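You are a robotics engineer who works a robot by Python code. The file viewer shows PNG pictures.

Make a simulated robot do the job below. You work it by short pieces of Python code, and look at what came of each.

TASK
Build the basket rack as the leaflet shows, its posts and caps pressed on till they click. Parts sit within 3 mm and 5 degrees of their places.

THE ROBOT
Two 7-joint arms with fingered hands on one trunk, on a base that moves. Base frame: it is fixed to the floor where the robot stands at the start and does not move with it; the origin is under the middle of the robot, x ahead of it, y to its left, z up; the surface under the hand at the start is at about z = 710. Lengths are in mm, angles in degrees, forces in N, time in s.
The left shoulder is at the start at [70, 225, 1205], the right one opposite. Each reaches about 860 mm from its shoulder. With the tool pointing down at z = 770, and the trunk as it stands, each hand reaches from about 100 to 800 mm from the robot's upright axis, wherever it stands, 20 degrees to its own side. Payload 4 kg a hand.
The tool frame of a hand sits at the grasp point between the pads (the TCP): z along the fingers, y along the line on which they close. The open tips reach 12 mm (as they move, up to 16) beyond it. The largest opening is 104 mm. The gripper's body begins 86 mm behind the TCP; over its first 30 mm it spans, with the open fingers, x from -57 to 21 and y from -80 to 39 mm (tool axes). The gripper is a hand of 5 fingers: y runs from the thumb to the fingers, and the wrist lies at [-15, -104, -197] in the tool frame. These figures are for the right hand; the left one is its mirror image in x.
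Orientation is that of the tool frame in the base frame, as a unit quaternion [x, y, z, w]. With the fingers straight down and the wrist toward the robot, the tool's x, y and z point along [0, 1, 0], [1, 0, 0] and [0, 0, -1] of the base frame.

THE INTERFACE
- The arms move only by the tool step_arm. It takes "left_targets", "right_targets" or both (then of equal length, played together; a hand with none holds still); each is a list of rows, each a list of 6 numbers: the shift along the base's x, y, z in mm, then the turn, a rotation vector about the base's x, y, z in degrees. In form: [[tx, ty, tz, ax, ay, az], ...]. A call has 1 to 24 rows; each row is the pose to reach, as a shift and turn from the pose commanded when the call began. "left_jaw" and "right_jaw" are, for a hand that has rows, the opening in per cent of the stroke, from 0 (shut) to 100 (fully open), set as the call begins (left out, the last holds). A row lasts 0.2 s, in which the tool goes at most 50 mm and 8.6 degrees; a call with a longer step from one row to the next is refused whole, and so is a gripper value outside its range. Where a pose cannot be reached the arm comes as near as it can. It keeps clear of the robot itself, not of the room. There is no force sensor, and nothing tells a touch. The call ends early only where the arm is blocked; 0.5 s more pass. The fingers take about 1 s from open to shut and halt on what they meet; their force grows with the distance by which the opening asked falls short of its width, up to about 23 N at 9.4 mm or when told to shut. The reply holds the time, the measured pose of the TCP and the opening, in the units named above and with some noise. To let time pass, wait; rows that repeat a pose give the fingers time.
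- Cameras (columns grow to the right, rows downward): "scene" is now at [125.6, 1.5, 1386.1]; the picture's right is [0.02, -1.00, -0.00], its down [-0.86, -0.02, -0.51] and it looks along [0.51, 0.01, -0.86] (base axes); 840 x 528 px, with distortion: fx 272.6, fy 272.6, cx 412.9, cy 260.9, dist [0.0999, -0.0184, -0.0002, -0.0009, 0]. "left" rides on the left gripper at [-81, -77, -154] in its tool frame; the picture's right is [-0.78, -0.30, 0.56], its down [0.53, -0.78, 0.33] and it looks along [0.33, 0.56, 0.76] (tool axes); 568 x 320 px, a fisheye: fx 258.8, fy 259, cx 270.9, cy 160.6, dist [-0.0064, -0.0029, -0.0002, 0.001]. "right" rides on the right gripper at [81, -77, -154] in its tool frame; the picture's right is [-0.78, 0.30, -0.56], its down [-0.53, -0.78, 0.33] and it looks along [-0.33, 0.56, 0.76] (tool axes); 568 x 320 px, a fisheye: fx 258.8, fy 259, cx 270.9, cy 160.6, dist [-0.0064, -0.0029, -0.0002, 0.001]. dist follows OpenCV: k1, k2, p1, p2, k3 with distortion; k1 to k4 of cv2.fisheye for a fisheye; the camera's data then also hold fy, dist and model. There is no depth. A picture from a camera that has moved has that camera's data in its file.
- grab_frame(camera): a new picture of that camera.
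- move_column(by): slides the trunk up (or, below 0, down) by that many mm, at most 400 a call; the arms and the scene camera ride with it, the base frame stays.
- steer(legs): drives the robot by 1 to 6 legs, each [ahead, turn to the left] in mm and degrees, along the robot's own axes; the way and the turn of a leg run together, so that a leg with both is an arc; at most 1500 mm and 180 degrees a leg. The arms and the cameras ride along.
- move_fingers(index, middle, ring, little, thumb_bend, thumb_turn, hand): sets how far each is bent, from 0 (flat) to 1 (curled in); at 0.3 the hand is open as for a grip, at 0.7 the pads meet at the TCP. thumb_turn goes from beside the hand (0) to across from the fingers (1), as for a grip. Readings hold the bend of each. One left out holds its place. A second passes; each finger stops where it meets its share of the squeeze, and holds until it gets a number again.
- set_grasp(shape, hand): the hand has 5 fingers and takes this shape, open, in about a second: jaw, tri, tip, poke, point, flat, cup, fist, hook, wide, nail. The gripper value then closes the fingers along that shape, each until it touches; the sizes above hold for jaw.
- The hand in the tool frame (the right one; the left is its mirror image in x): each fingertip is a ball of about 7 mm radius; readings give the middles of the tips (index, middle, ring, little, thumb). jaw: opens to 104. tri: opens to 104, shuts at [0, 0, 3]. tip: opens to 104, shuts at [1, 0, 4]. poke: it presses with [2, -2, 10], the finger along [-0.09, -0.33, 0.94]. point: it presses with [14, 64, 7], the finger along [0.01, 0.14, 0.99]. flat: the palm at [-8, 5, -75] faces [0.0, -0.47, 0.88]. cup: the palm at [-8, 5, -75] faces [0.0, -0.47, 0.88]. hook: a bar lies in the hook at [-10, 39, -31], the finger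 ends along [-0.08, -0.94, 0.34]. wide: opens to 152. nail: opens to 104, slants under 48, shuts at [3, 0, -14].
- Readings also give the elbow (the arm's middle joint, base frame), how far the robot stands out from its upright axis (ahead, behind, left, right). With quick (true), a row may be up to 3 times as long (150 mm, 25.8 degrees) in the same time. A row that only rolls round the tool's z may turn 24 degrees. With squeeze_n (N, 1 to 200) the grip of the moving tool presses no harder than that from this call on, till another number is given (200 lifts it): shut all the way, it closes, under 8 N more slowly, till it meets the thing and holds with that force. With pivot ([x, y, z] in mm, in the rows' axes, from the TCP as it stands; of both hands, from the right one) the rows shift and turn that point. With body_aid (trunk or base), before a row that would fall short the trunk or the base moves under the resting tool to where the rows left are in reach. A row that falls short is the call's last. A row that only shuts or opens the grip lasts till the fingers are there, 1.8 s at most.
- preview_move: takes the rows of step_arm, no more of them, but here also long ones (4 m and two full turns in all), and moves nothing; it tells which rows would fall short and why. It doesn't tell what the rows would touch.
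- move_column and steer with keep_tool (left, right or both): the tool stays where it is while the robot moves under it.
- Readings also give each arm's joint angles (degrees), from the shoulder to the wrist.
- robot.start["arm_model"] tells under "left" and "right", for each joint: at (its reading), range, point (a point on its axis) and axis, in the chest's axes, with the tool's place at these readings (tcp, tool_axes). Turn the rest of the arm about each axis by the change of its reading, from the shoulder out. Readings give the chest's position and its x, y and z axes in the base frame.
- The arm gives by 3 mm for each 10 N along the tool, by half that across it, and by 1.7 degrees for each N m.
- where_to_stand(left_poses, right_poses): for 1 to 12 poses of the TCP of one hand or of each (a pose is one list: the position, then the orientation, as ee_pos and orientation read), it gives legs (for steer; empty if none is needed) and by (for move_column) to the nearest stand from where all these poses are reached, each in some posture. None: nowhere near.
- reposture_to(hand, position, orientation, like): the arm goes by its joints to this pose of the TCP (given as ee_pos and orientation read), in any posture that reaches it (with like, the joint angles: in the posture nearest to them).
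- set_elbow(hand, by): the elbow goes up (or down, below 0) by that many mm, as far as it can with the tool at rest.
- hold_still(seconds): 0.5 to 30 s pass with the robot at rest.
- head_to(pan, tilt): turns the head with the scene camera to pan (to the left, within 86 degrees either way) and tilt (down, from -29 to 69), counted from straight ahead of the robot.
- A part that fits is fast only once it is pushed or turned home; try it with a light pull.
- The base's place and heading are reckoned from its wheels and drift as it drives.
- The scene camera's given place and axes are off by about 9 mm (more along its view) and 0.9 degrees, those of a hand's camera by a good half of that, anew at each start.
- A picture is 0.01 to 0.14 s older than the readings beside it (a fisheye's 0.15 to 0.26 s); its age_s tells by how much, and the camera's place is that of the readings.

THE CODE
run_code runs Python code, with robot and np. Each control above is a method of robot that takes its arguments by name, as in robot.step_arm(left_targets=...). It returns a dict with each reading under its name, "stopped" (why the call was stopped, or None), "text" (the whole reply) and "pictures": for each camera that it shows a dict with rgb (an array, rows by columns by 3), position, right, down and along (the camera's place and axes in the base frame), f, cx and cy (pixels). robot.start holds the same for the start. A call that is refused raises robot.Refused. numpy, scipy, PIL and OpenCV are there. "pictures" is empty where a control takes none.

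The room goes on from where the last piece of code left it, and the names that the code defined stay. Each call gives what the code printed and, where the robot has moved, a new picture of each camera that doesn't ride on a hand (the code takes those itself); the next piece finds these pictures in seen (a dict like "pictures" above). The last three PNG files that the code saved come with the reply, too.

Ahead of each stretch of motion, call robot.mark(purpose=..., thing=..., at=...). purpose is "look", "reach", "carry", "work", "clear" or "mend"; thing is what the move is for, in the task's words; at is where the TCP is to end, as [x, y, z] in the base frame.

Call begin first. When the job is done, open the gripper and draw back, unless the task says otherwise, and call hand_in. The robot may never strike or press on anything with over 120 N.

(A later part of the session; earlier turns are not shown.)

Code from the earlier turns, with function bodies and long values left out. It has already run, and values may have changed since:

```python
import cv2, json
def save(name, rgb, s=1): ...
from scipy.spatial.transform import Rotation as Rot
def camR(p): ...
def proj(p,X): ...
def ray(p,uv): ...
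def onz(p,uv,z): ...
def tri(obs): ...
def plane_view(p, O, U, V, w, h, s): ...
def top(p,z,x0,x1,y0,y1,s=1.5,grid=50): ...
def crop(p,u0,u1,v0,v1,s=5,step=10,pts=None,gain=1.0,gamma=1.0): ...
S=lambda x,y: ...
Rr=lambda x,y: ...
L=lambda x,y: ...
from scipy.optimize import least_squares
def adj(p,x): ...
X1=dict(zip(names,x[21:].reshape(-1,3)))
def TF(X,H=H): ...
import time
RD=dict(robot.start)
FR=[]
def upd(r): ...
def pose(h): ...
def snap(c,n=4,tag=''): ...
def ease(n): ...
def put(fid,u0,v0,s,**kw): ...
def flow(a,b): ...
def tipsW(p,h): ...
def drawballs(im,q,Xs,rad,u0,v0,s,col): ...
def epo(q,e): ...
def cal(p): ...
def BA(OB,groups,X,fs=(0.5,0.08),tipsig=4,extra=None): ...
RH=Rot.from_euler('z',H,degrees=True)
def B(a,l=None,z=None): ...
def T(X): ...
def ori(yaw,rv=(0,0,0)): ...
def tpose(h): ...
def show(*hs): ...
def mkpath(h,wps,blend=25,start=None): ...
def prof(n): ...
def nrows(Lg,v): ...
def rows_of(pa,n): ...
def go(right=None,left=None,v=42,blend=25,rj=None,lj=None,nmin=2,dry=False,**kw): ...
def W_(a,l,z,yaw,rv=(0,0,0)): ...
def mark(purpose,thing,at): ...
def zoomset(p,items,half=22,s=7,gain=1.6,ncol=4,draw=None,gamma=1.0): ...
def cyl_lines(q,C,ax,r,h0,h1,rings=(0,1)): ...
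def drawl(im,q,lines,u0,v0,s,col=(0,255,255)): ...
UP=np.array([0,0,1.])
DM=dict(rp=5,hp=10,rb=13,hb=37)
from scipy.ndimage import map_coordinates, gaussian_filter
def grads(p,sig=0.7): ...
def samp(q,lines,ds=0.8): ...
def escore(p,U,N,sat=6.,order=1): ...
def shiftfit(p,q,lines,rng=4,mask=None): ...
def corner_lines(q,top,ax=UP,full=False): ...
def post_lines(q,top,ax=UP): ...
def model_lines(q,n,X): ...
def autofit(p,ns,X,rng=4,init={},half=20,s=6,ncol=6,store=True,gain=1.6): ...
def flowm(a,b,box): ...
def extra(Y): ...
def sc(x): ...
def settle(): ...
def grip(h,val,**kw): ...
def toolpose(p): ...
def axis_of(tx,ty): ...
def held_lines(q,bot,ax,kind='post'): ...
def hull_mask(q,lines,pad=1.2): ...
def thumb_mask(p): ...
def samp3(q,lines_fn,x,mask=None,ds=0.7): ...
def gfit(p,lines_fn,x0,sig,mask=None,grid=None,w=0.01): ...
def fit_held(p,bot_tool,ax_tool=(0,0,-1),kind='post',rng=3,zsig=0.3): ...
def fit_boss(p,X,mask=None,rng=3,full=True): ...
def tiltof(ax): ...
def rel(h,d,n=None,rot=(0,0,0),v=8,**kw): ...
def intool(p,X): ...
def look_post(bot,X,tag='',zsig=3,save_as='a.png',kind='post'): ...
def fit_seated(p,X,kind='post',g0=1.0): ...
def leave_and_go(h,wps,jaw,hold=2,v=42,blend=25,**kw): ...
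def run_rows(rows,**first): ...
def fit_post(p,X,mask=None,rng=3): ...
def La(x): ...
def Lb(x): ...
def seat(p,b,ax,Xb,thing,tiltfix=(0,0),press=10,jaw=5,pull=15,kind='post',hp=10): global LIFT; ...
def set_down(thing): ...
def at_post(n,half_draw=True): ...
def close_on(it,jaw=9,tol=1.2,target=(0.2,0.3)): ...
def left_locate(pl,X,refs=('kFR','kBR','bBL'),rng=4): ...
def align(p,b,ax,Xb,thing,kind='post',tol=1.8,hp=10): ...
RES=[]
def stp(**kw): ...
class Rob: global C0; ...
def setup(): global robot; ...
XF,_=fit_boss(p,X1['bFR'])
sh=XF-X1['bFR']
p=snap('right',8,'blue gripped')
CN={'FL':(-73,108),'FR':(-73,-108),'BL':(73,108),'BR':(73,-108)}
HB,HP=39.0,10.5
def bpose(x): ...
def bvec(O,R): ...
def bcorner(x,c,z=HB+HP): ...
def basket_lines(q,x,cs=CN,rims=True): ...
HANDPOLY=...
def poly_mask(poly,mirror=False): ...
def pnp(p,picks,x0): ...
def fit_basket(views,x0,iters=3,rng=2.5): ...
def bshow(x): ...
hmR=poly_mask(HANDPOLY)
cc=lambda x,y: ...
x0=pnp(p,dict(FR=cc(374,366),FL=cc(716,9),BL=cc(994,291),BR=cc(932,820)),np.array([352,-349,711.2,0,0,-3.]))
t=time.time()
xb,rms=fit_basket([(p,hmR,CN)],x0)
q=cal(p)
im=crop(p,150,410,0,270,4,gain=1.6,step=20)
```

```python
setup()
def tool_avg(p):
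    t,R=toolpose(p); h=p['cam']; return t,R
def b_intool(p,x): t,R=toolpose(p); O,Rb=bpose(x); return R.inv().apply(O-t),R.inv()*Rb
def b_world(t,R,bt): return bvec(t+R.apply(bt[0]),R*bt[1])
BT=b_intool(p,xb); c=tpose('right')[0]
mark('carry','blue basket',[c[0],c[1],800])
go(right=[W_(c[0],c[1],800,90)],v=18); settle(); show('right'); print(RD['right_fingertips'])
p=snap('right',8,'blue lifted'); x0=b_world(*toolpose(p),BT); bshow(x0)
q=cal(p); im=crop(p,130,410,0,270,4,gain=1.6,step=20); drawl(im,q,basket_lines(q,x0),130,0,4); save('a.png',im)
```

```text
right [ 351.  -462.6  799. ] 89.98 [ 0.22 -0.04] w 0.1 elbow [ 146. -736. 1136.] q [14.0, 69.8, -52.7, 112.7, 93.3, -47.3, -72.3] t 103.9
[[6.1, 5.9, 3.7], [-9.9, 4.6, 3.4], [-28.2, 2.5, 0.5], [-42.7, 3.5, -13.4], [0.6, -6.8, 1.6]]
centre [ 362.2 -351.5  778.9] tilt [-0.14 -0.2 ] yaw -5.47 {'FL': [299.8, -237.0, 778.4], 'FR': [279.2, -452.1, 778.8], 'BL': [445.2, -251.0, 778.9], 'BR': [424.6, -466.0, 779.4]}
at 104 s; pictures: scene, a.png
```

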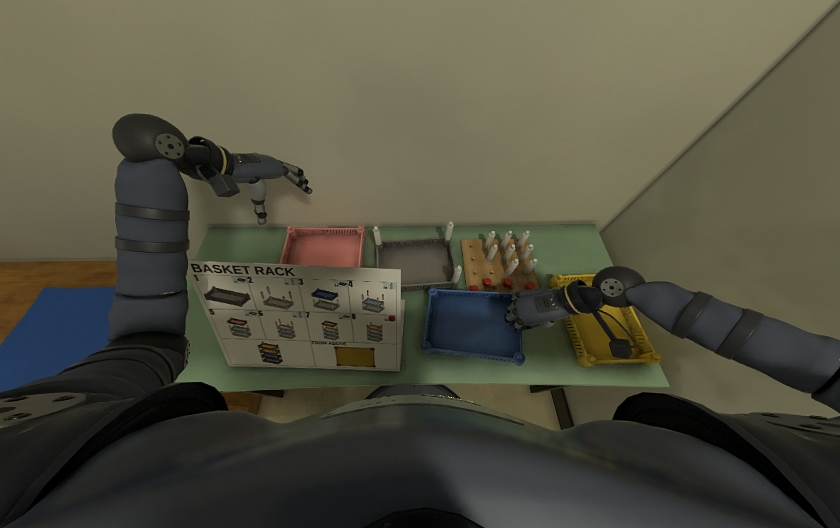

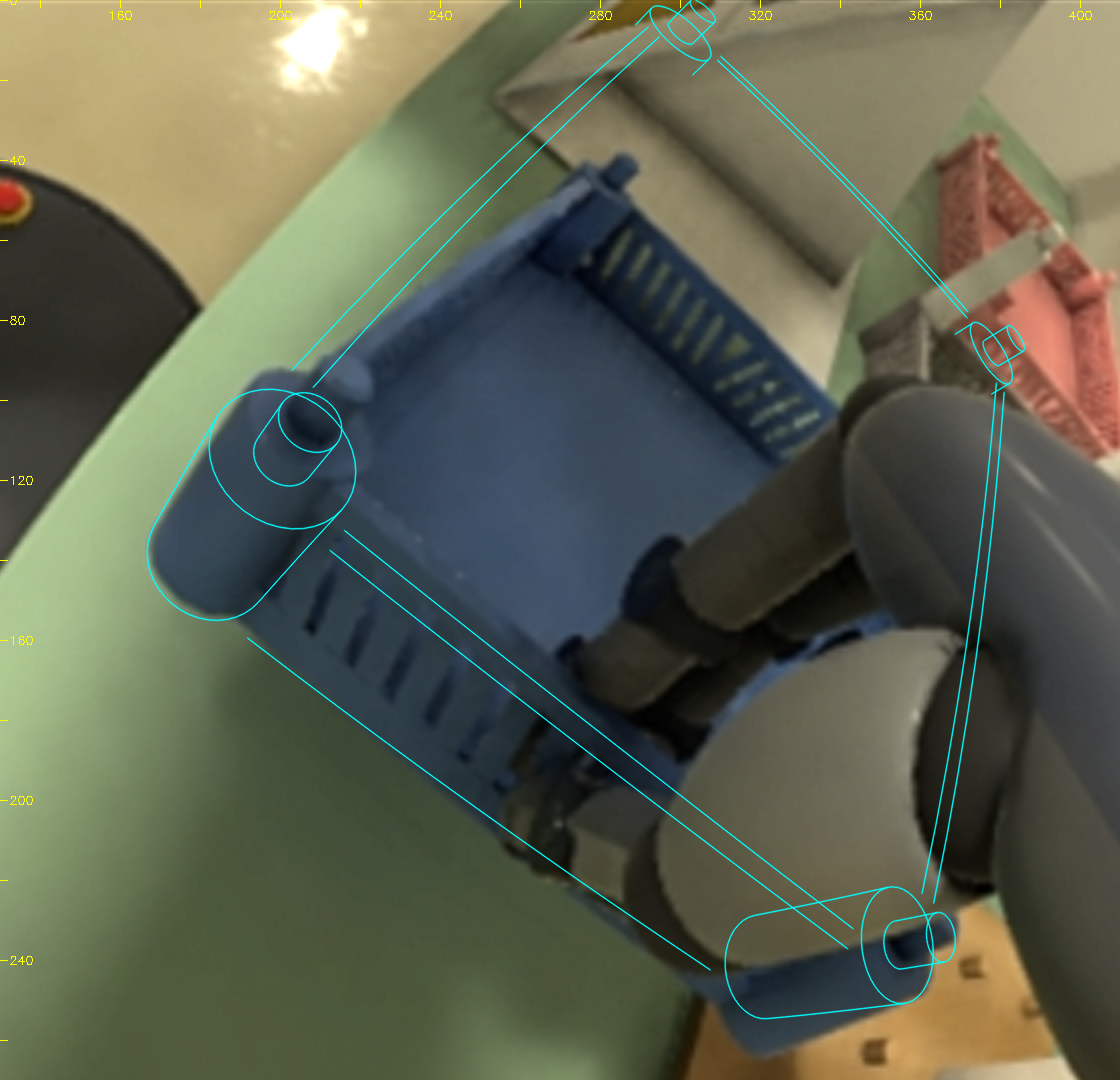

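```python
cc=lambda x,y:(130+x/4,y/4)
x0=pnp(p,dict(FR=cc(348,378),FL=cc(624,165),BR=cc(945,927)),np.array([360,-355,745,-17,0,-5.]));bshow(x0)
xb,rms=fit_basket([(p,hmR,CN)],x0); bshow(xb); print(rms)
im=crop(p,150,410,20,280,3.5,gain=1.6,step=20); drawl(im,q,basket_lines(q,xb),150,20,3.5); save('a.png',im)
```

```text
centre [ 369.8 -363.5  750. ] tilt [-16.35   1.3 ] yaw -10.15 {'FL': [316.6, -248.9, 717.7], 'FR': [279.2, -452.8, 778.3], 'BL': [460.4, -274.1, 721.7], 'BR': [423.0, -478.0, 782.4]}
centre [ 371.4 -361.   748.5] tilt [-15.83   0.51] yaw -10.74 {'FL': [319.7, -245.8, 716.3], 'FR': [279.7, -449.9, 774.6], 'BL': [463.1, -272.1, 722.5], 'BR': [423.2, -476.3, 780.7]}
0.603475951781383
at 104 s; pictures: a.png
```

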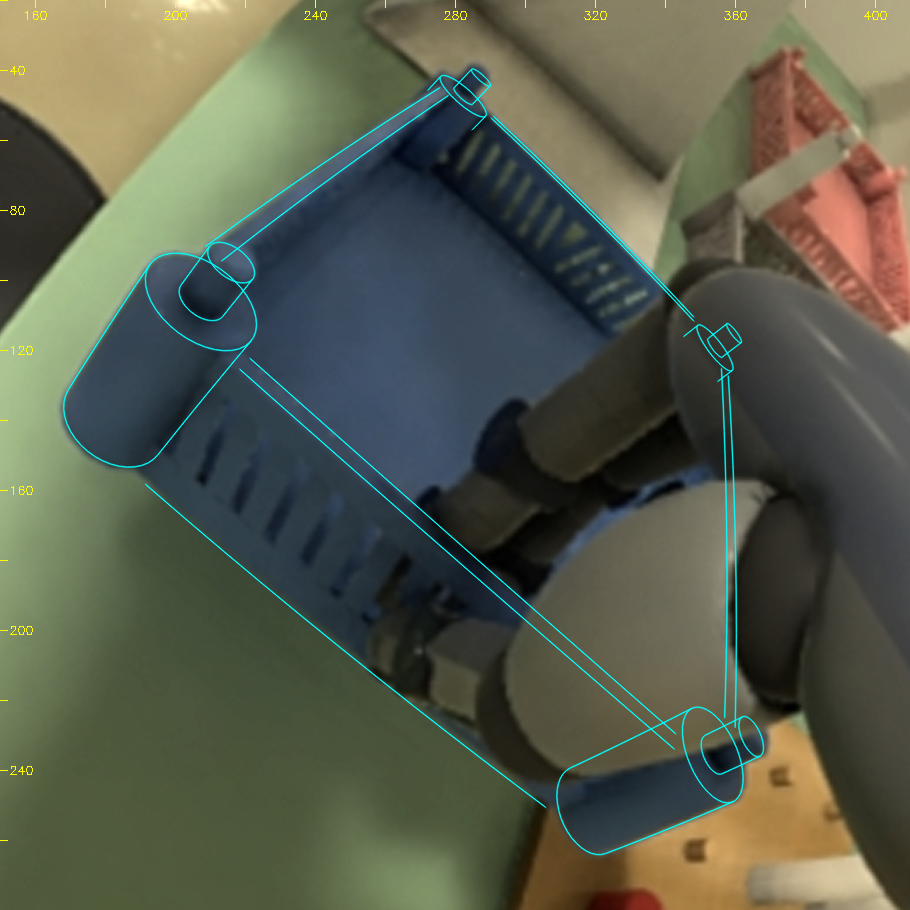

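```python
setup()
def hand_for(x,bt):
    O,Rb=bpose(x); R=Rb*bt[1].inv(); return O-R.apply(bt[0]),R
BT=b_intool(p,xb)
tgt=np.array([372,-350,838,0,0,0.]); w=hand_for(tgt,BT); print(T(w[0]))
mark('carry','blue basket',T(w[0]))
go(right=[w],v=16); settle(); show('right'); print(RD['right_fingertips'])
p=snap('right',8,'blue levelled'); x0=b_world(*toolpose(p),BT); bshow(x0)
q=cal(p); im=crop(p,130,410,0,280,3.5,gain=1.6,step=20); drawl(im,q,basket_lines(q,x0),130,0,3.5); save('a.png',im)
```

```text
[ 372.94050305 -463.2470097   858.91978894]
right [ 373.7 -464.1  860.1] 100.7 [-2.25 15.64] w 0.1 elbow [ 149. -734. 1131.] q [16.6, 69.1, -44.7, 104.2, 119.8, -64.7, -96.6] t 106.9
[[7.7, 5.0, 3.3], [-9.9, 4.6, 3.4], [-28.2, 2.5, 0.5], [-41.4, 2.8, -12.2], [0.9, -8.1, 2.0]]
centre [ 373.1 -352.   840.3] tilt [0.03 0.15] yaw 0.04 {'FL': [300.0, -244.0, 840.6], 'FR': [300.2, -460.0, 840.5], 'BL': [446.0, -243.9, 840.2], 'BR': [446.2, -459.9, 840.1]}
at 107 s; pictures: scene, a.png
```

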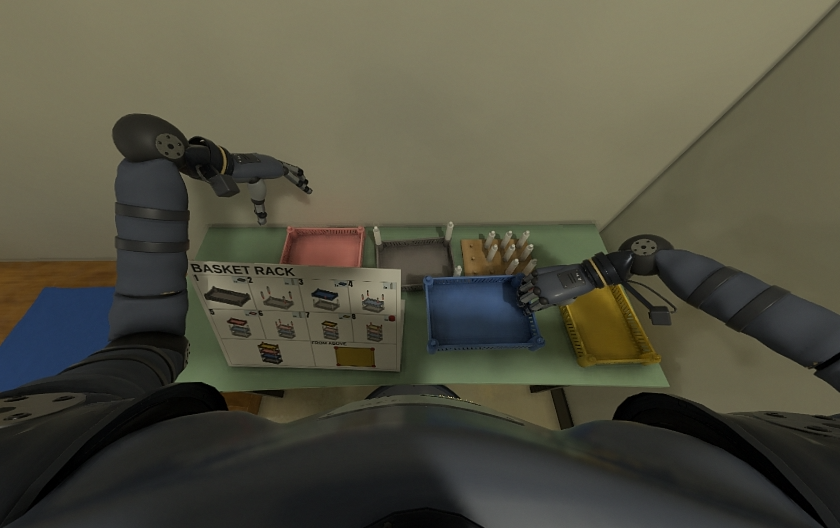

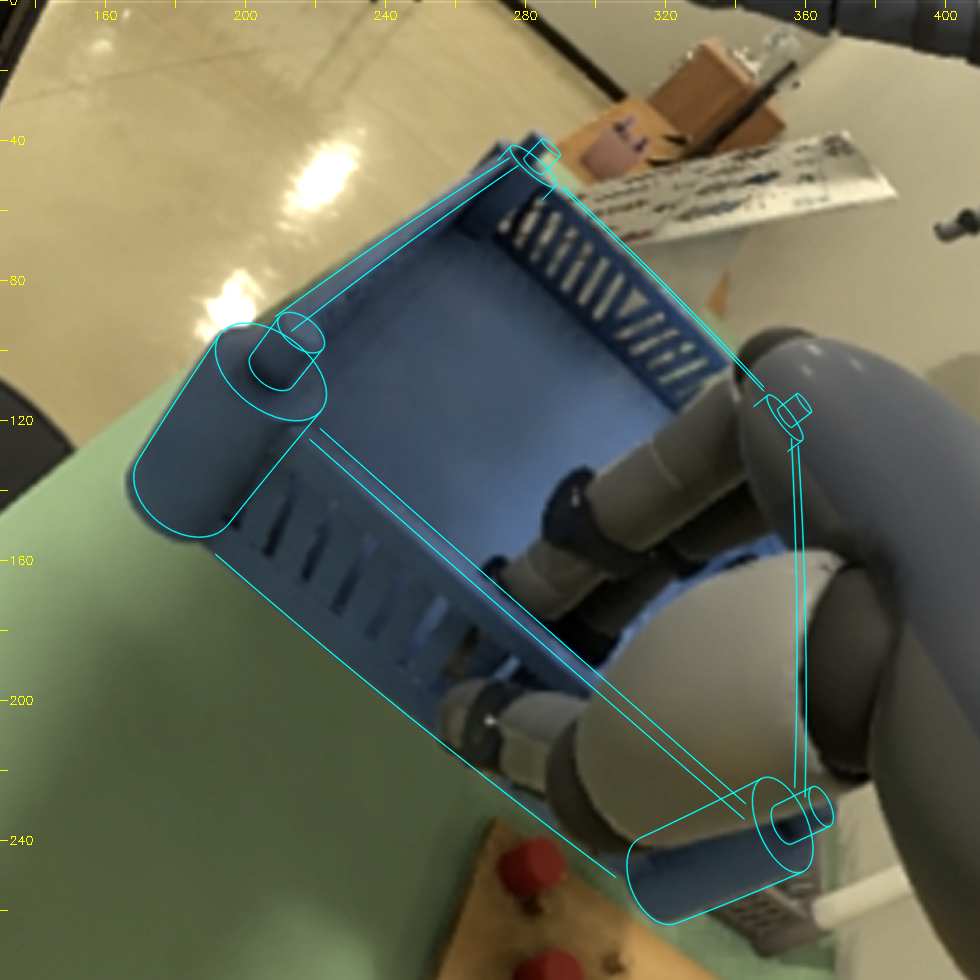

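```python
setup()
xb,rms=fit_basket([(p,hmR,CN)],x0,rng=4); bshow(xb); BT=b_intool(p,xb)
def rack_tops(r,z): return {c:B(np.r_[r[:2]+Rot.from_euler('z',r[2],degrees=True).apply([*CN[c],0])[:2],z]) for c in CN}
def fit_rack(p,r0,z,cs=CN,mask=None,rng=3):
    q=cal(p); f=lambda r:sum([post_lines(q,rack_tops(r,z)[c]) for c in cs],[])
    return gfit(p,f,r0,[10,10,3],mask,grid=((0,1),rng,1.0))
pl=FR[51]; assert pl['cam']=='left'
bias=np.mean([fit_boss(pl,X1[n],full=False)[0]-X1[n] for n in('kFR','kBR')],0)
ZT=826.2
rk,s_=fit_rack(pl,np.array([566.8,-218.3,3.6]),ZT); print(rk.round(2),s_,'bias',T(bias).round(2)); rk[:2]-=T(bias)[:2]
print({c:T(v).round(1).tolist() for c,v in rack_tops(rk,ZT).items()})
wps=[hand_for(np.array([535,-338,850,0,0,2.]),BT),hand_for(np.array([rk[0]-2,rk[1]-8,848,0,0,rk[2]]),BT),hand_for(np.array([rk[0],rk[1],836,0,0,rk[2]]),BT)]
go(right=wps,v=28,blend=[50,10],dry=True)
mark('carry','blue basket',T(wps[-1][0]))
go(right=wps,v=28,blend=[50,10]); settle(); show('right'); print(RD['right_fingertips'])
p=snap('right',8,'blue hover'); pl=snap('left',8); x0=b_world(*toolpose(p),BT); bshow(x0)
q=cal(p); im=crop(p,100,420,0,320,3.5,gain=1.6,step=20); drawl(im,q,basket_lines(q,x0),100,0,3.5)
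for c,X in rack_tops(rk,ZT).items(): drawl(im,q,post_lines(q,X),100,0,3.5,(255,0,255))
save('a.png',im); save('b.png',crop(pl,320,490,0,170,6,gain=1.5))
```

```text
centre [ 371.4 -352.7  838.8] tilt [-0.6  0.2] yaw 0.83 {'FL': [296.8, -245.8, 837.9], 'FR': [299.9, -461.8, 840.2], 'BL': [442.8, -243.7, 837.4], 'BR': [445.9, -459.7, 839.7]}
[ 568.08 -217.92    3.38] 1.3884827604871968 bias [-0.2  -0.78  0.  ]
{'FL': [489.0, -113.6, 826.2], 'FR': [501.8, -329.3, 826.2], 'BL': [634.8, -105.0, 826.2], 'BR': [647.5, -320.7, 826.2]}
13 rows: every row is in reach
right fingertips at the last pose, as now bent (base frame): [[649.0, -84.0, 855.0], [663.0, -75.0, 856.0], [680.0, -66.0, 858.0], [692.0, -60.0, 870.0], [661.0, -91.0, 853.0]]
right [ 577.7 -331.3  855.4] 103.57 [-2.82 16.04] w 0.1 elbow [ 334. -579. 1062.] q [48.0, 28.2, -53.8, 62.1, 106.3, -78.6, -91.0] t 110.4
[[5.7, 4.3, 4.4], [-9.2, 4.3, 2.0], [-28.2, 2.5, 0.5], [-42.6, 3.1, -11.7], [-0.2, -8.3, 2.1]]
centre [ 569.3 -218.2  834.3] tilt [-0.06 -0.07] yaw 3.57 {'FL': [489.7, -114.9, 834.1], 'FR': [503.2, -330.5, 834.4], 'BL': [635.4, -105.8, 834.3], 'BR': [648.9, -321.4, 834.5]}
at 110 s; pictures: scene, a.png, b.png
```

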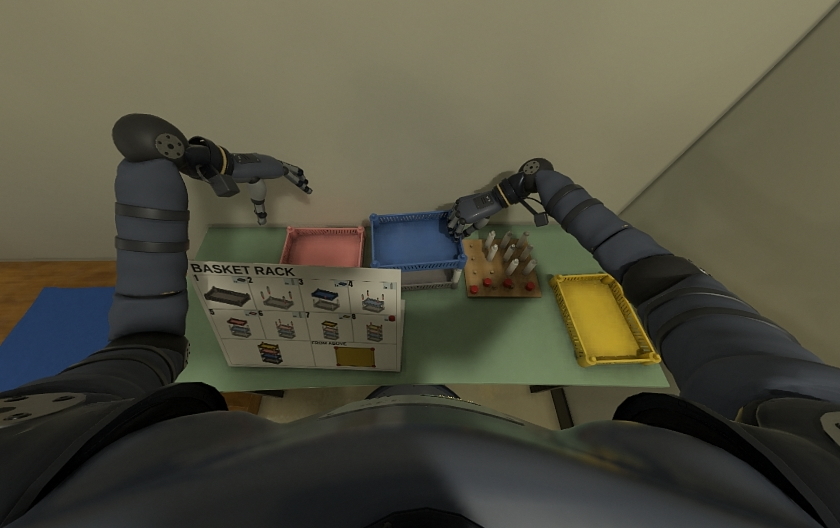

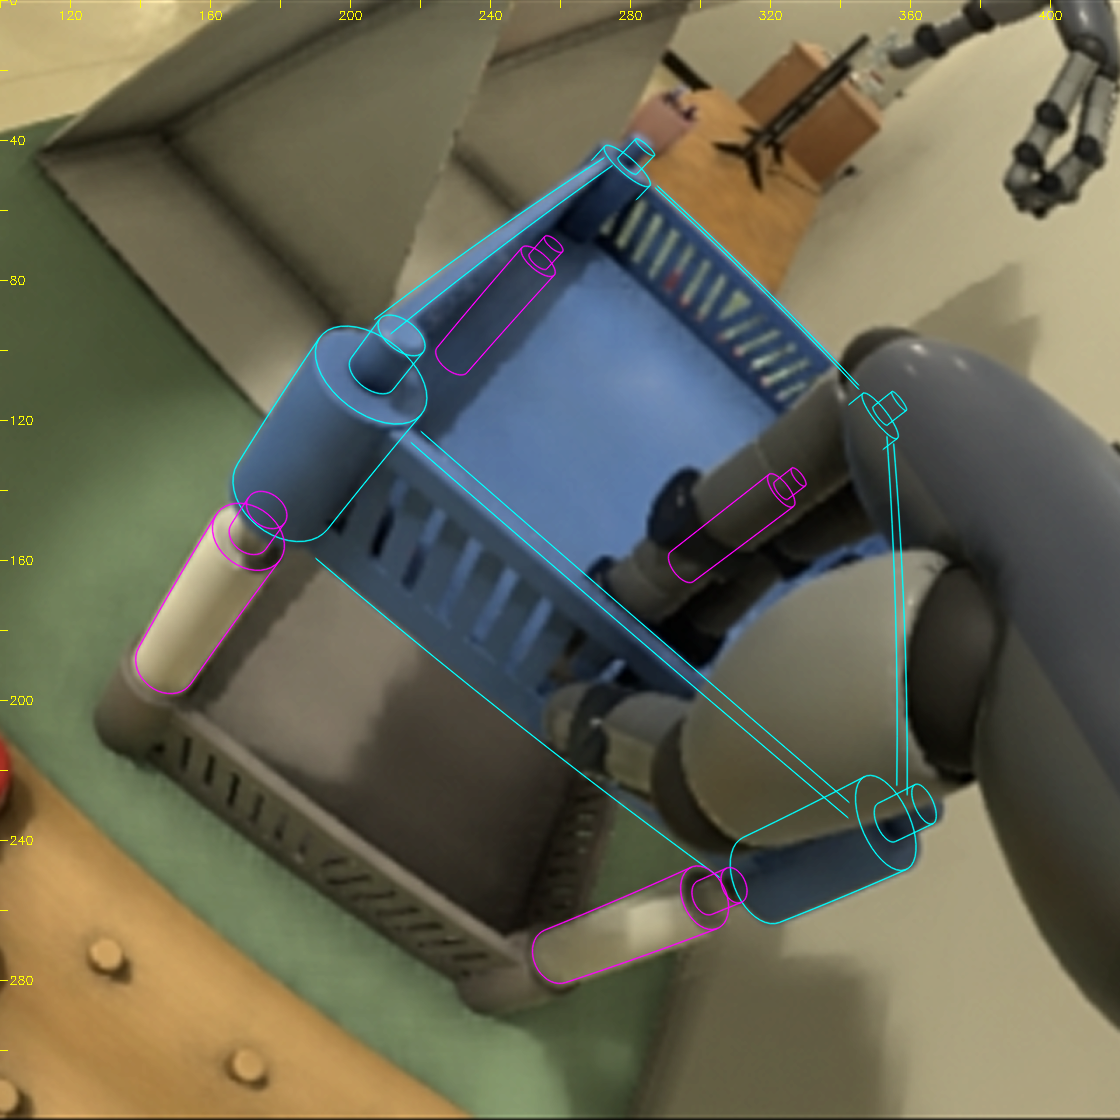

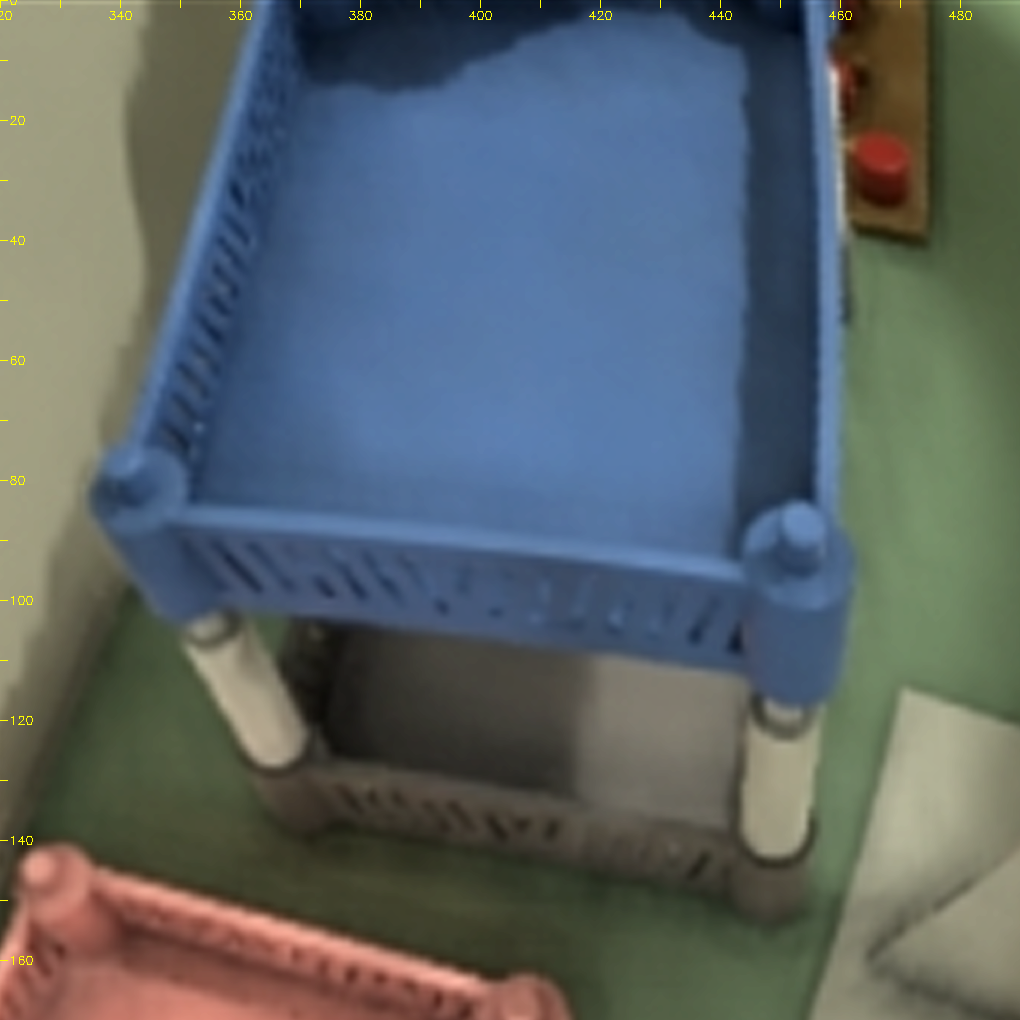

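```python
def edge_targets(p,U,N,r_):
    g=np.arange(-r_,r_+.01,0.25); gx,gy=grads(p); Pp=U[:,None]+g[None,:,None]*N[:,None]; gn=0;gt=0
    for c in range(3):
        a=map_coordinates(gx[c],[Pp[...,1],Pp[...,0]],order=3,mode='nearest'); b_=map_coordinates(gy[c],[Pp[...,1],Pp[...,0]],order=3,mode='nearest')
        gn=gn+(a*N[:,:1]+b_*N[:,1:])**2; gt=gt+(a*N[:,1:]-b_*N[:,:1])**2
    G=np.sqrt(gn/3)*gn/(gn+2*gt+1e-6); k=G.argmax(1); gm=G.max(1); ok=(k>0)&(k<len(g)-1)&(gm>1.2)
    return U+g[k][:,None]*N,np.sqrt(np.minimum(gm,5)/5)*ok
def pts3(q,Ls,mask,ds=1.2):
    X=[];N=[]
    for Lw in Ls:
        uv=proj(q,Lw); n=max(3,int(np.linalg.norm(np.diff(uv,axis=0),axis=1).sum()/ds)); t=np.linspace(0,len(Lw)-1,n)
        Y=np.stack([np.interp(t,np.arange(len(Lw)),Lw[:,j]) for j in range(3)],1); d=np.gradient(proj(q,Y),axis=0); d/=np.linalg.norm(d,axis=1)[:,None]+1e-9
        X.append(Y); N.append(np.stack([d[:,1],-d[:,0]],1))
    X=np.vstack(X);N=np.vstack(N);U=proj(q,X); k=(U[:,0]>2)&(U[:,1]>2)&(U[:,0]<565)&(U[:,1]<317); k&=mask(U)
    return X[k],U[k],N[k]
def bhull(q,x):
    O,R=bpose(x); ax=R.apply([0,0,1]); return hull_mask(q,sum([cyl_lines(q,O+R.apply([*CN[c],0]),ax,12,0,HB) for c in CN],[]),0.8)
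def rack_lines(q,rk,zt,cs):
    Ls=[]
    for c in cs:
        X=rack_tops(rk,zt)[c]; Ls+=post_lines(q,X); Ls+=cyl_lines(q,X,UP,DM['rb'],-75.5-HB+.5,-75.5,rings=(0,))
    return Ls
def joint(views,x0,rk,zt,rng=(3,1.5,1.2),draw=True):
    """views: (p, hand mask, basket corners, rack corners). The rack is the reference; each camera gets a small correction."""
    x=np.array(x0,float); dc=np.zeros((len(views),6))
    for r_ in rng:
        D=[]; O0_,R0_=bpose(x)
        for k,(p,m,cb,cr) in enumerate(views):
            q=adj(cal(p),dc[k]); Xb_,U,N=pts3(q,basket_lines(q,x,cb),m); Ut,w=edge_targets(p,U,N,r_); D.append((k,R0_.inv().apply(Xb_-O0_),Ut,N,w,True))
            if cr:
                bh=bhull(q,x); Xr,U,N=pts3(q,rack_lines(q,rk,zt,cr),lambda U:m(U)&bh(U)); Ut,w=edge_targets(p,U,N,r_); D.append((k,Xr,Ut,N,w,False))
        def f(y):
            O,R=bpose(y[:6]); qs=[adj(cal(v[0]),y[6+6*k:12+6*k]) for k,v in enumerate(views)]
            r=[((proj(qs[k],O+R.apply(X) if mv else X)-Ut)*N).sum(1)*w for k,X,Ut,N,w,mv in D]
            return np.concatenate(r+[(y[6:].reshape(-1,6)/[1.5,1.5,1.5,.25,.25,.25]).ravel()*0.35]*6)
        s_=least_squares(f,np.r_[x,dc.ravel()],loss='cauchy',f_scale=0.5,max_nfev=15); x=s_.x[:6]; dc=s_.x[6:].reshape(-1,6)
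    tops=rack_tops(rk,zt); print('cam corr',dc.round(2).tolist()); print('basket',x.round(2))
    E={c:T(bcorner(x,c,0)-tops[c]) for c in CN}; print('socket - peg top',{c:v.round(1).tolist() for c,v in E.items()})
    if draw:
        ims=[]
        for k,(p,m,cb,cr) in enumerate(views):
            q=adj(cal(p),dc[k]); it={c:proj(q,tops[c]+[0,0,3]) for c in cr}
            def dr(im,n,u0,v0,s): drawl(im,q,basket_lines(q,x,cb),u0,v0,s); drawl(im,q,rack_lines(q,rk,zt,cr),u0,v0,s,(255,0,255))
            if cr: ims.append(np.vstack([zoomset(p,it,30,6,ncol=len(cr))[0],zoomset(p,it,30,6,ncol=len(cr),draw=dr)[0]]))
        save('a.png',np.hstack(ims))
    return x,dc,E
hmL=poly_mask(HANDPOLY,True); allm=lambda U:np.hypot(U[:,0]-271,U[:,1]-160.6)<281
t=time.time(); xb,dc,E=joint([(p,hmR,['FR','BR','FL'],['FR','BR']),(pl,allm,['FL','BL'],['FL','BL'])],x0,rk,ZT); print(time.time()-t)
for r_ in RES: print(r_)
```

```text
cam corr [[-1.47, 0.52, 0.65, 0.23, 0.36, 0.15], [-2.07, 2.54, -0.41, 0.2, 0.14, -0.08]]
basket [ 568.95 -218.21  833.83   -0.01   -0.33    3.91]
socket - peg top {'FL': [-0.3, -1.8, 7.2], 'FR': [1.7, -1.7, 7.3], 'BL': [-0.4, -0.5, 8.0], 'BR': [1.6, -0.3, 8.1]}
2.7550277709960938
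('right', 99.0, array([ 0.1, -0.1,  0. ]), array([-0.07,  0.25,  0.34]), array([ -0.,  -6., -67.]))
('right', 101.3, array([ 0. , -0. , -0.2]), array([-0.07,  0.25,  0.34]), array([0., 0., 0.]))
('right', 103.4, array([-0.5, -0. , -0.8]), array([-0.09,  0.14,  0.32]), array([-0., -0., 69.]))
('right', 106.4, array([ 0.1, -0.8,  0.2]), array([-0.  ,  0.1 ,  0.23]), array([22., -1., 60.]))
('right', 109.9, array([ 1.8, -2.5, -2.3]), array([0.01, 0.02, 0.31]), array([202., 135.,  -3.]))
at 110 s; pictures: a.png
```

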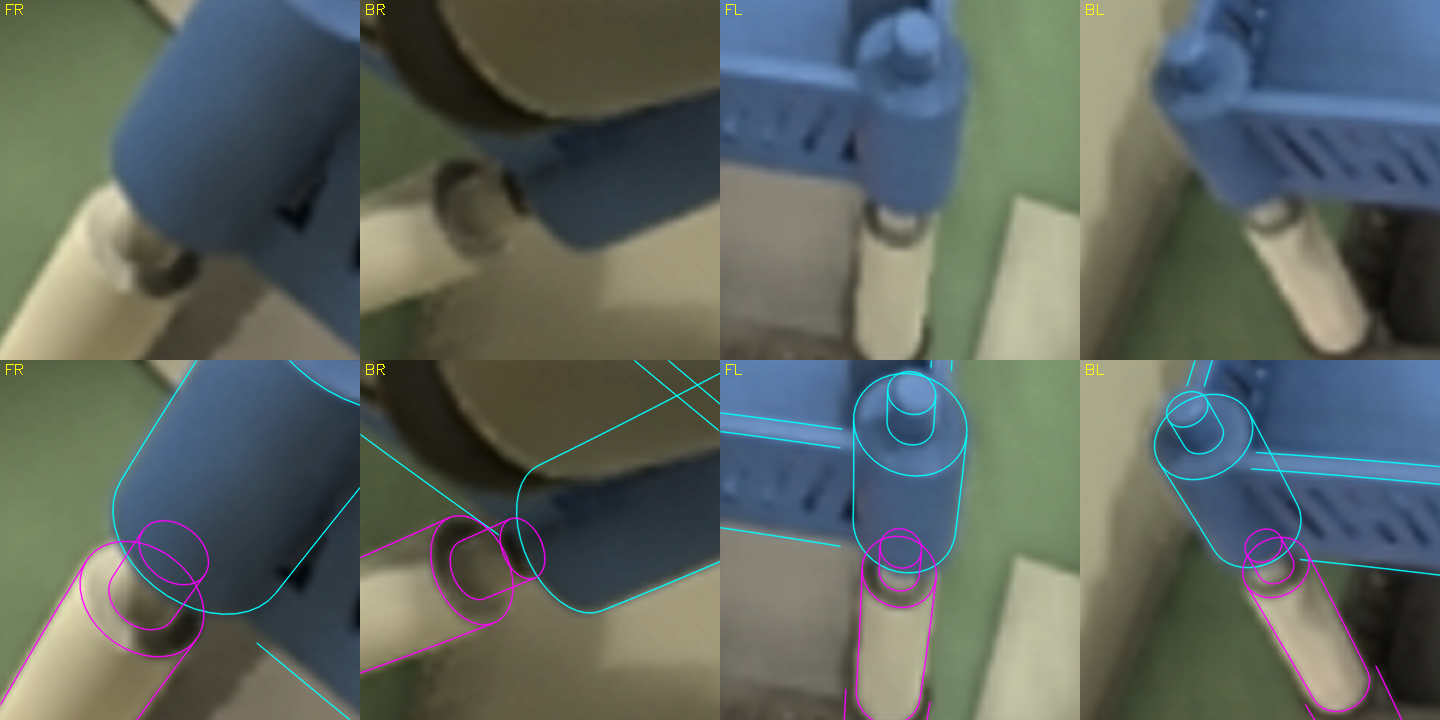

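```python
setup()
def bmove(h,xb,xt,n=2,jaw=None):
    """move the hand so that the basket goes from xb to xt (relative move about the basket's centre)"""
    O,R=bpose(xb); O2,R2=bpose(xt); rv=np.degrees((R2*R.inv()).as_rotvec()); d=O2-O
    rows=[list(np.r_[d*k,rv*k].round(3)) for k in np.arange(1,n+1)/n]
    return robot.step_arm(**{h+'_targets':rows},pivot=(O-pose(h)[0]).round(1).tolist())
def blook(xpred,tag,views=None):
    global p,pl
    settle(); p=snap('right',8,tag); pl=snap('left',8)
    return joint([(p,hmR,['FR','BR','FL'],['FR','BR']),(pl,allm,['FL','BL'],['FL','BL'])],xpred,rk,ZT)
xt=np.array([rk[0],rk[1],ZT+2.5,0,0,rk[2]]); bmove('right',xb,xt); xb,dc,E=blook(xt,'blue near'); print(RES[-1])
```

```text
cam corr [[-1.3, 1.22, 0.21, 0.35, 0.4, 0.06], [-1.64, 2.59, -0.76, 0.21, 0.06, -0.11]]
basket [ 567.29 -217.81  829.22    0.2    -0.01    3.38]
socket - peg top {'FL': [-1.0, -0.7, 3.4], 'FR': [-1.0, -0.7, 2.6], 'BL': [-1.0, -0.7, 3.4], 'BR': [-1.0, -0.7, 2.7]}
('right', 111.1, array([ 1.4, -2.7, -2.2]), array([0.14, 0.09, 0.41]), array([-1.,  1., -5.]))
at 112 s; pictures: scene, a.png
```

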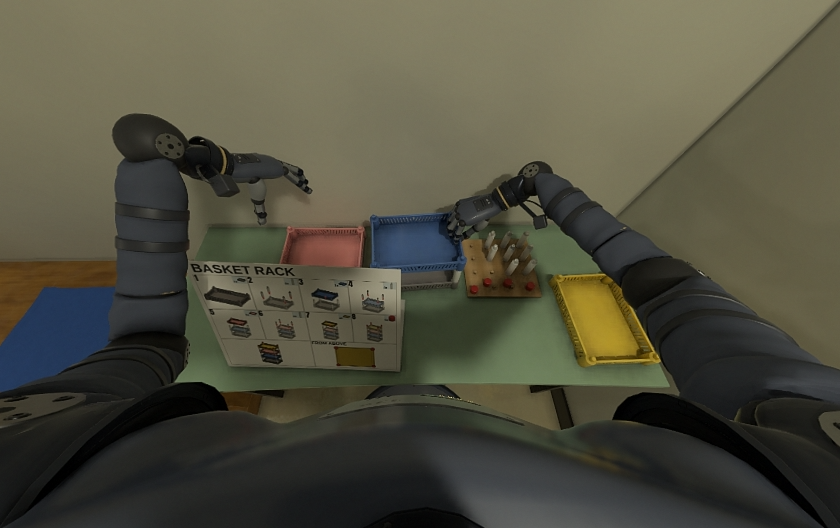

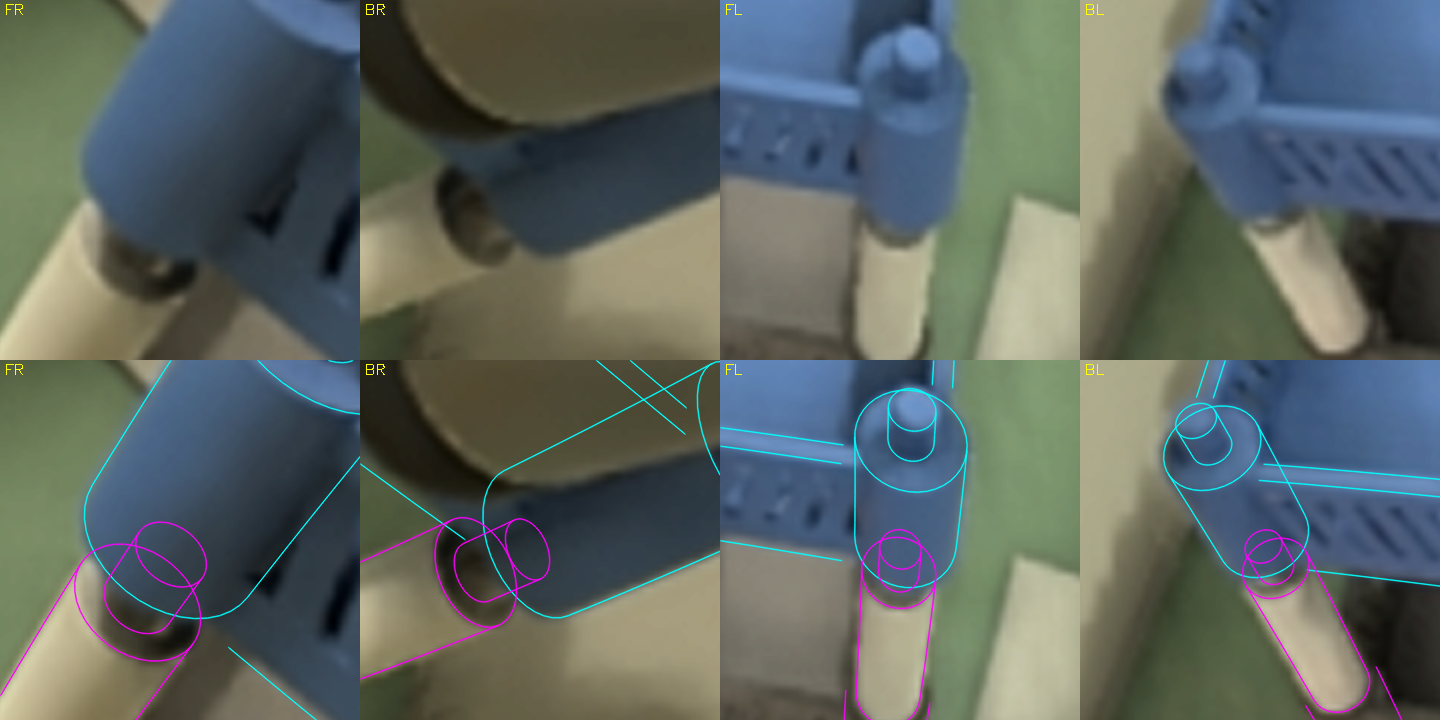

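```python
setup()
rows=[list(np.r_[B(0.9,0.6,z),0,0,0].round(3)) for z in(-1.5,-5,-9,-13.5)]
robot.step_arm(right_targets=rows)
xt=np.array([rk[0],rk[1],ZT-9,0,0,rk[2]]); settle(); p=snap('right',8,'blue down'); pl=snap('left',8); print(RES[-1])
xb,dc,E=joint([(p,hmR,['FR','BR','FL'],['FR','BR']),(pl,allm,['FL','BL'],['FL','BL'])],xt,rk,ZT,rng=(5,3,1.5,1.2))
save('b.png',crop(pl,320,490,0,170,5,gain=1.5))
```

```text
('right', 112.7, array([ 0. , -1. , -0.9]), array([0.23, 0.1 , 0.27]), array([  1.,   1., -14.]))
cam corr [[-0.04, 0.53, 0.27, 0.19, 0.28, 0.06], [-2.38, 2.37, -1.41, 0.22, 0.07, -0.06]]
basket [ 568.09 -217.21  816.75   -0.15    0.08    3.37]
socket - peg top {'FL': [-0.2, -0.1, -9.6], 'FR': [-0.2, -0.1, -9.1], 'BL': [-0.2, -0.1, -9.8], 'BR': [-0.2, -0.1, -9.3]}
at 113 s; pictures: scene, a.png, b.png
```

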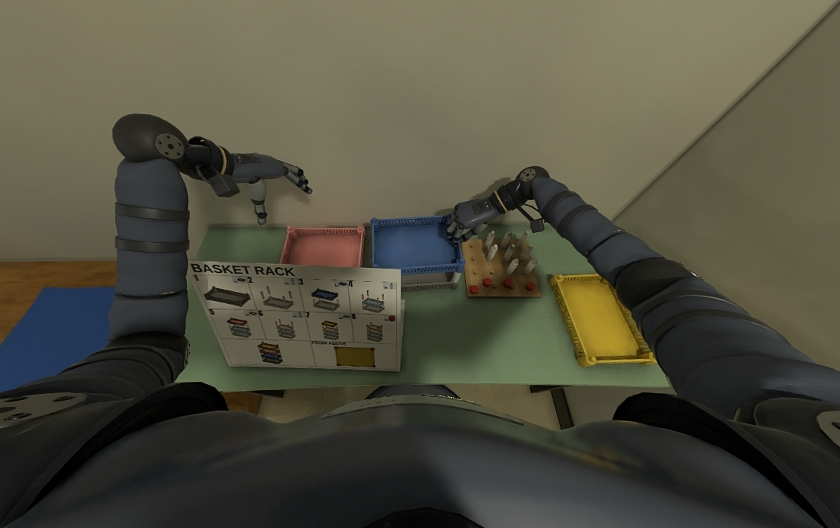

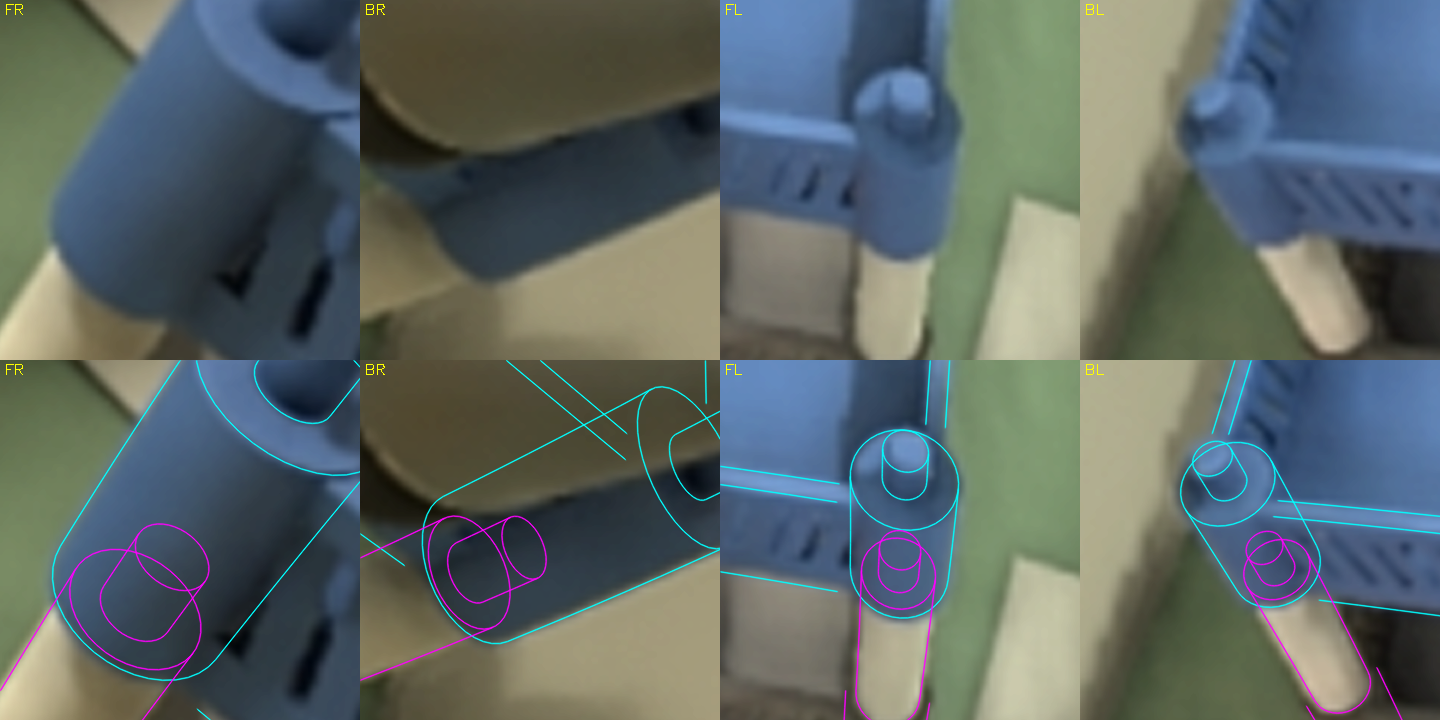

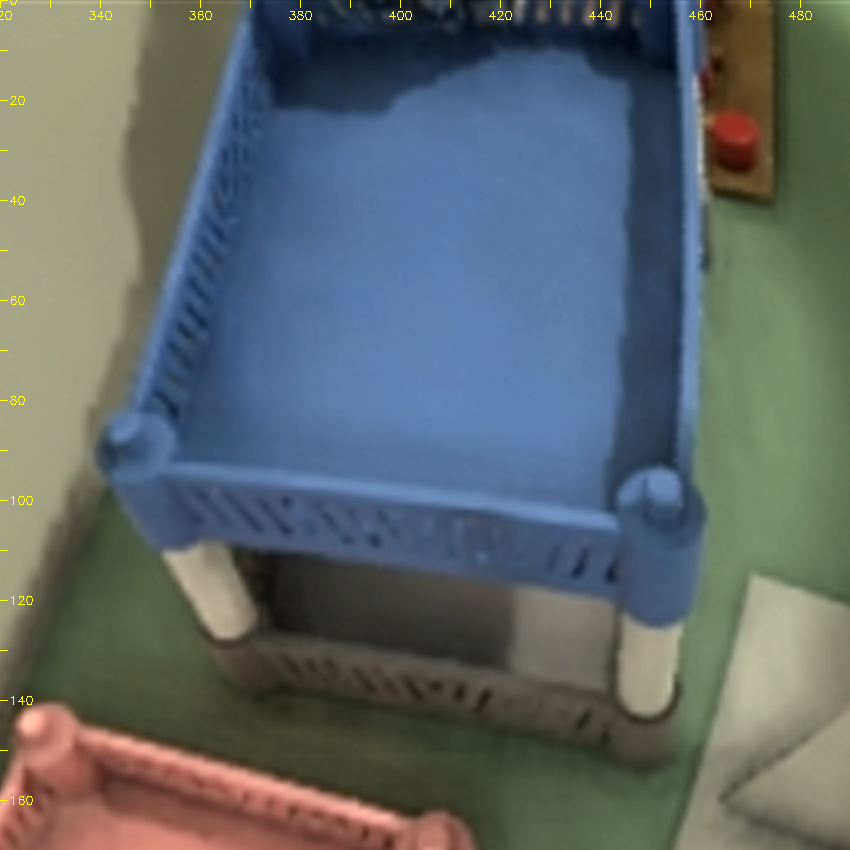

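```python
setup()
mark('work','blue basket',tpose('right')[0]-[0,0,1])
rel('right',[0,0,-9],n=4); print(RES[-1]); 
xb,dc,E=blook(xb,'blue pressed'); show('right')
rel('right',[0,0,14],n=3); print(RES[-1]); settle(); show('right')
p=snap('right',8,'blue pull'); pl=snap('left',8)
save('b.png',np.hstack([crop(f,115,215,100,230,6,gain=1.5) for f in (FR[-4],FR[-2])]))
save('c.png',np.hstack([crop(f,240,340,210,300,6,gain=1.5) for f in (FR[-4],FR[-2])]))
```

```text
('right', 114.2, array([ 0.5, -0.4,  7. ]), array([ 0.46, -0.06,  0.38]), array([ 0.,  0., -9.]))
cam corr [[-1.12, -0.14, -0.51, 0.19, 0.33, 0.1], [-0.9, 1.61, -0.58, 0.38, 0.11, 0.01]]
basket [ 568.45 -216.68  816.6    -0.15    0.01    3.32]
socket - peg top {'FL': [0.3, 0.5, -9.8], 'FR': [0.1, 0.5, -9.3], 'BL': [0.3, 0.4, -9.9], 'BR': [0.1, 0.4, -9.3]}
right [ 575.6 -327.6  836.5] 102.97 [-2.82 16.4 ] w 0.1 elbow [ 335. -571. 1060.] q [46.8, 26.5, -53.5, 58.5, 105.9, -78.0, -93.6] t 114.7
('right', 115.7, array([-0.4, -1.8, -0.9]), array([0.23, 0.1 , 0.27]), array([ 0.,  0., 14.]))
right [ 575.1 -329.2  843.2] 102.89 [-3.05 16.3 ] w 0.1 elbow [ 332. -576. 1059.] q [46.8, 27.3, -53.2, 60.6, 105.7, -78.2, -91.9] t 116.2
at 116 s; pictures: scene, a.png, b.png, c.png
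```

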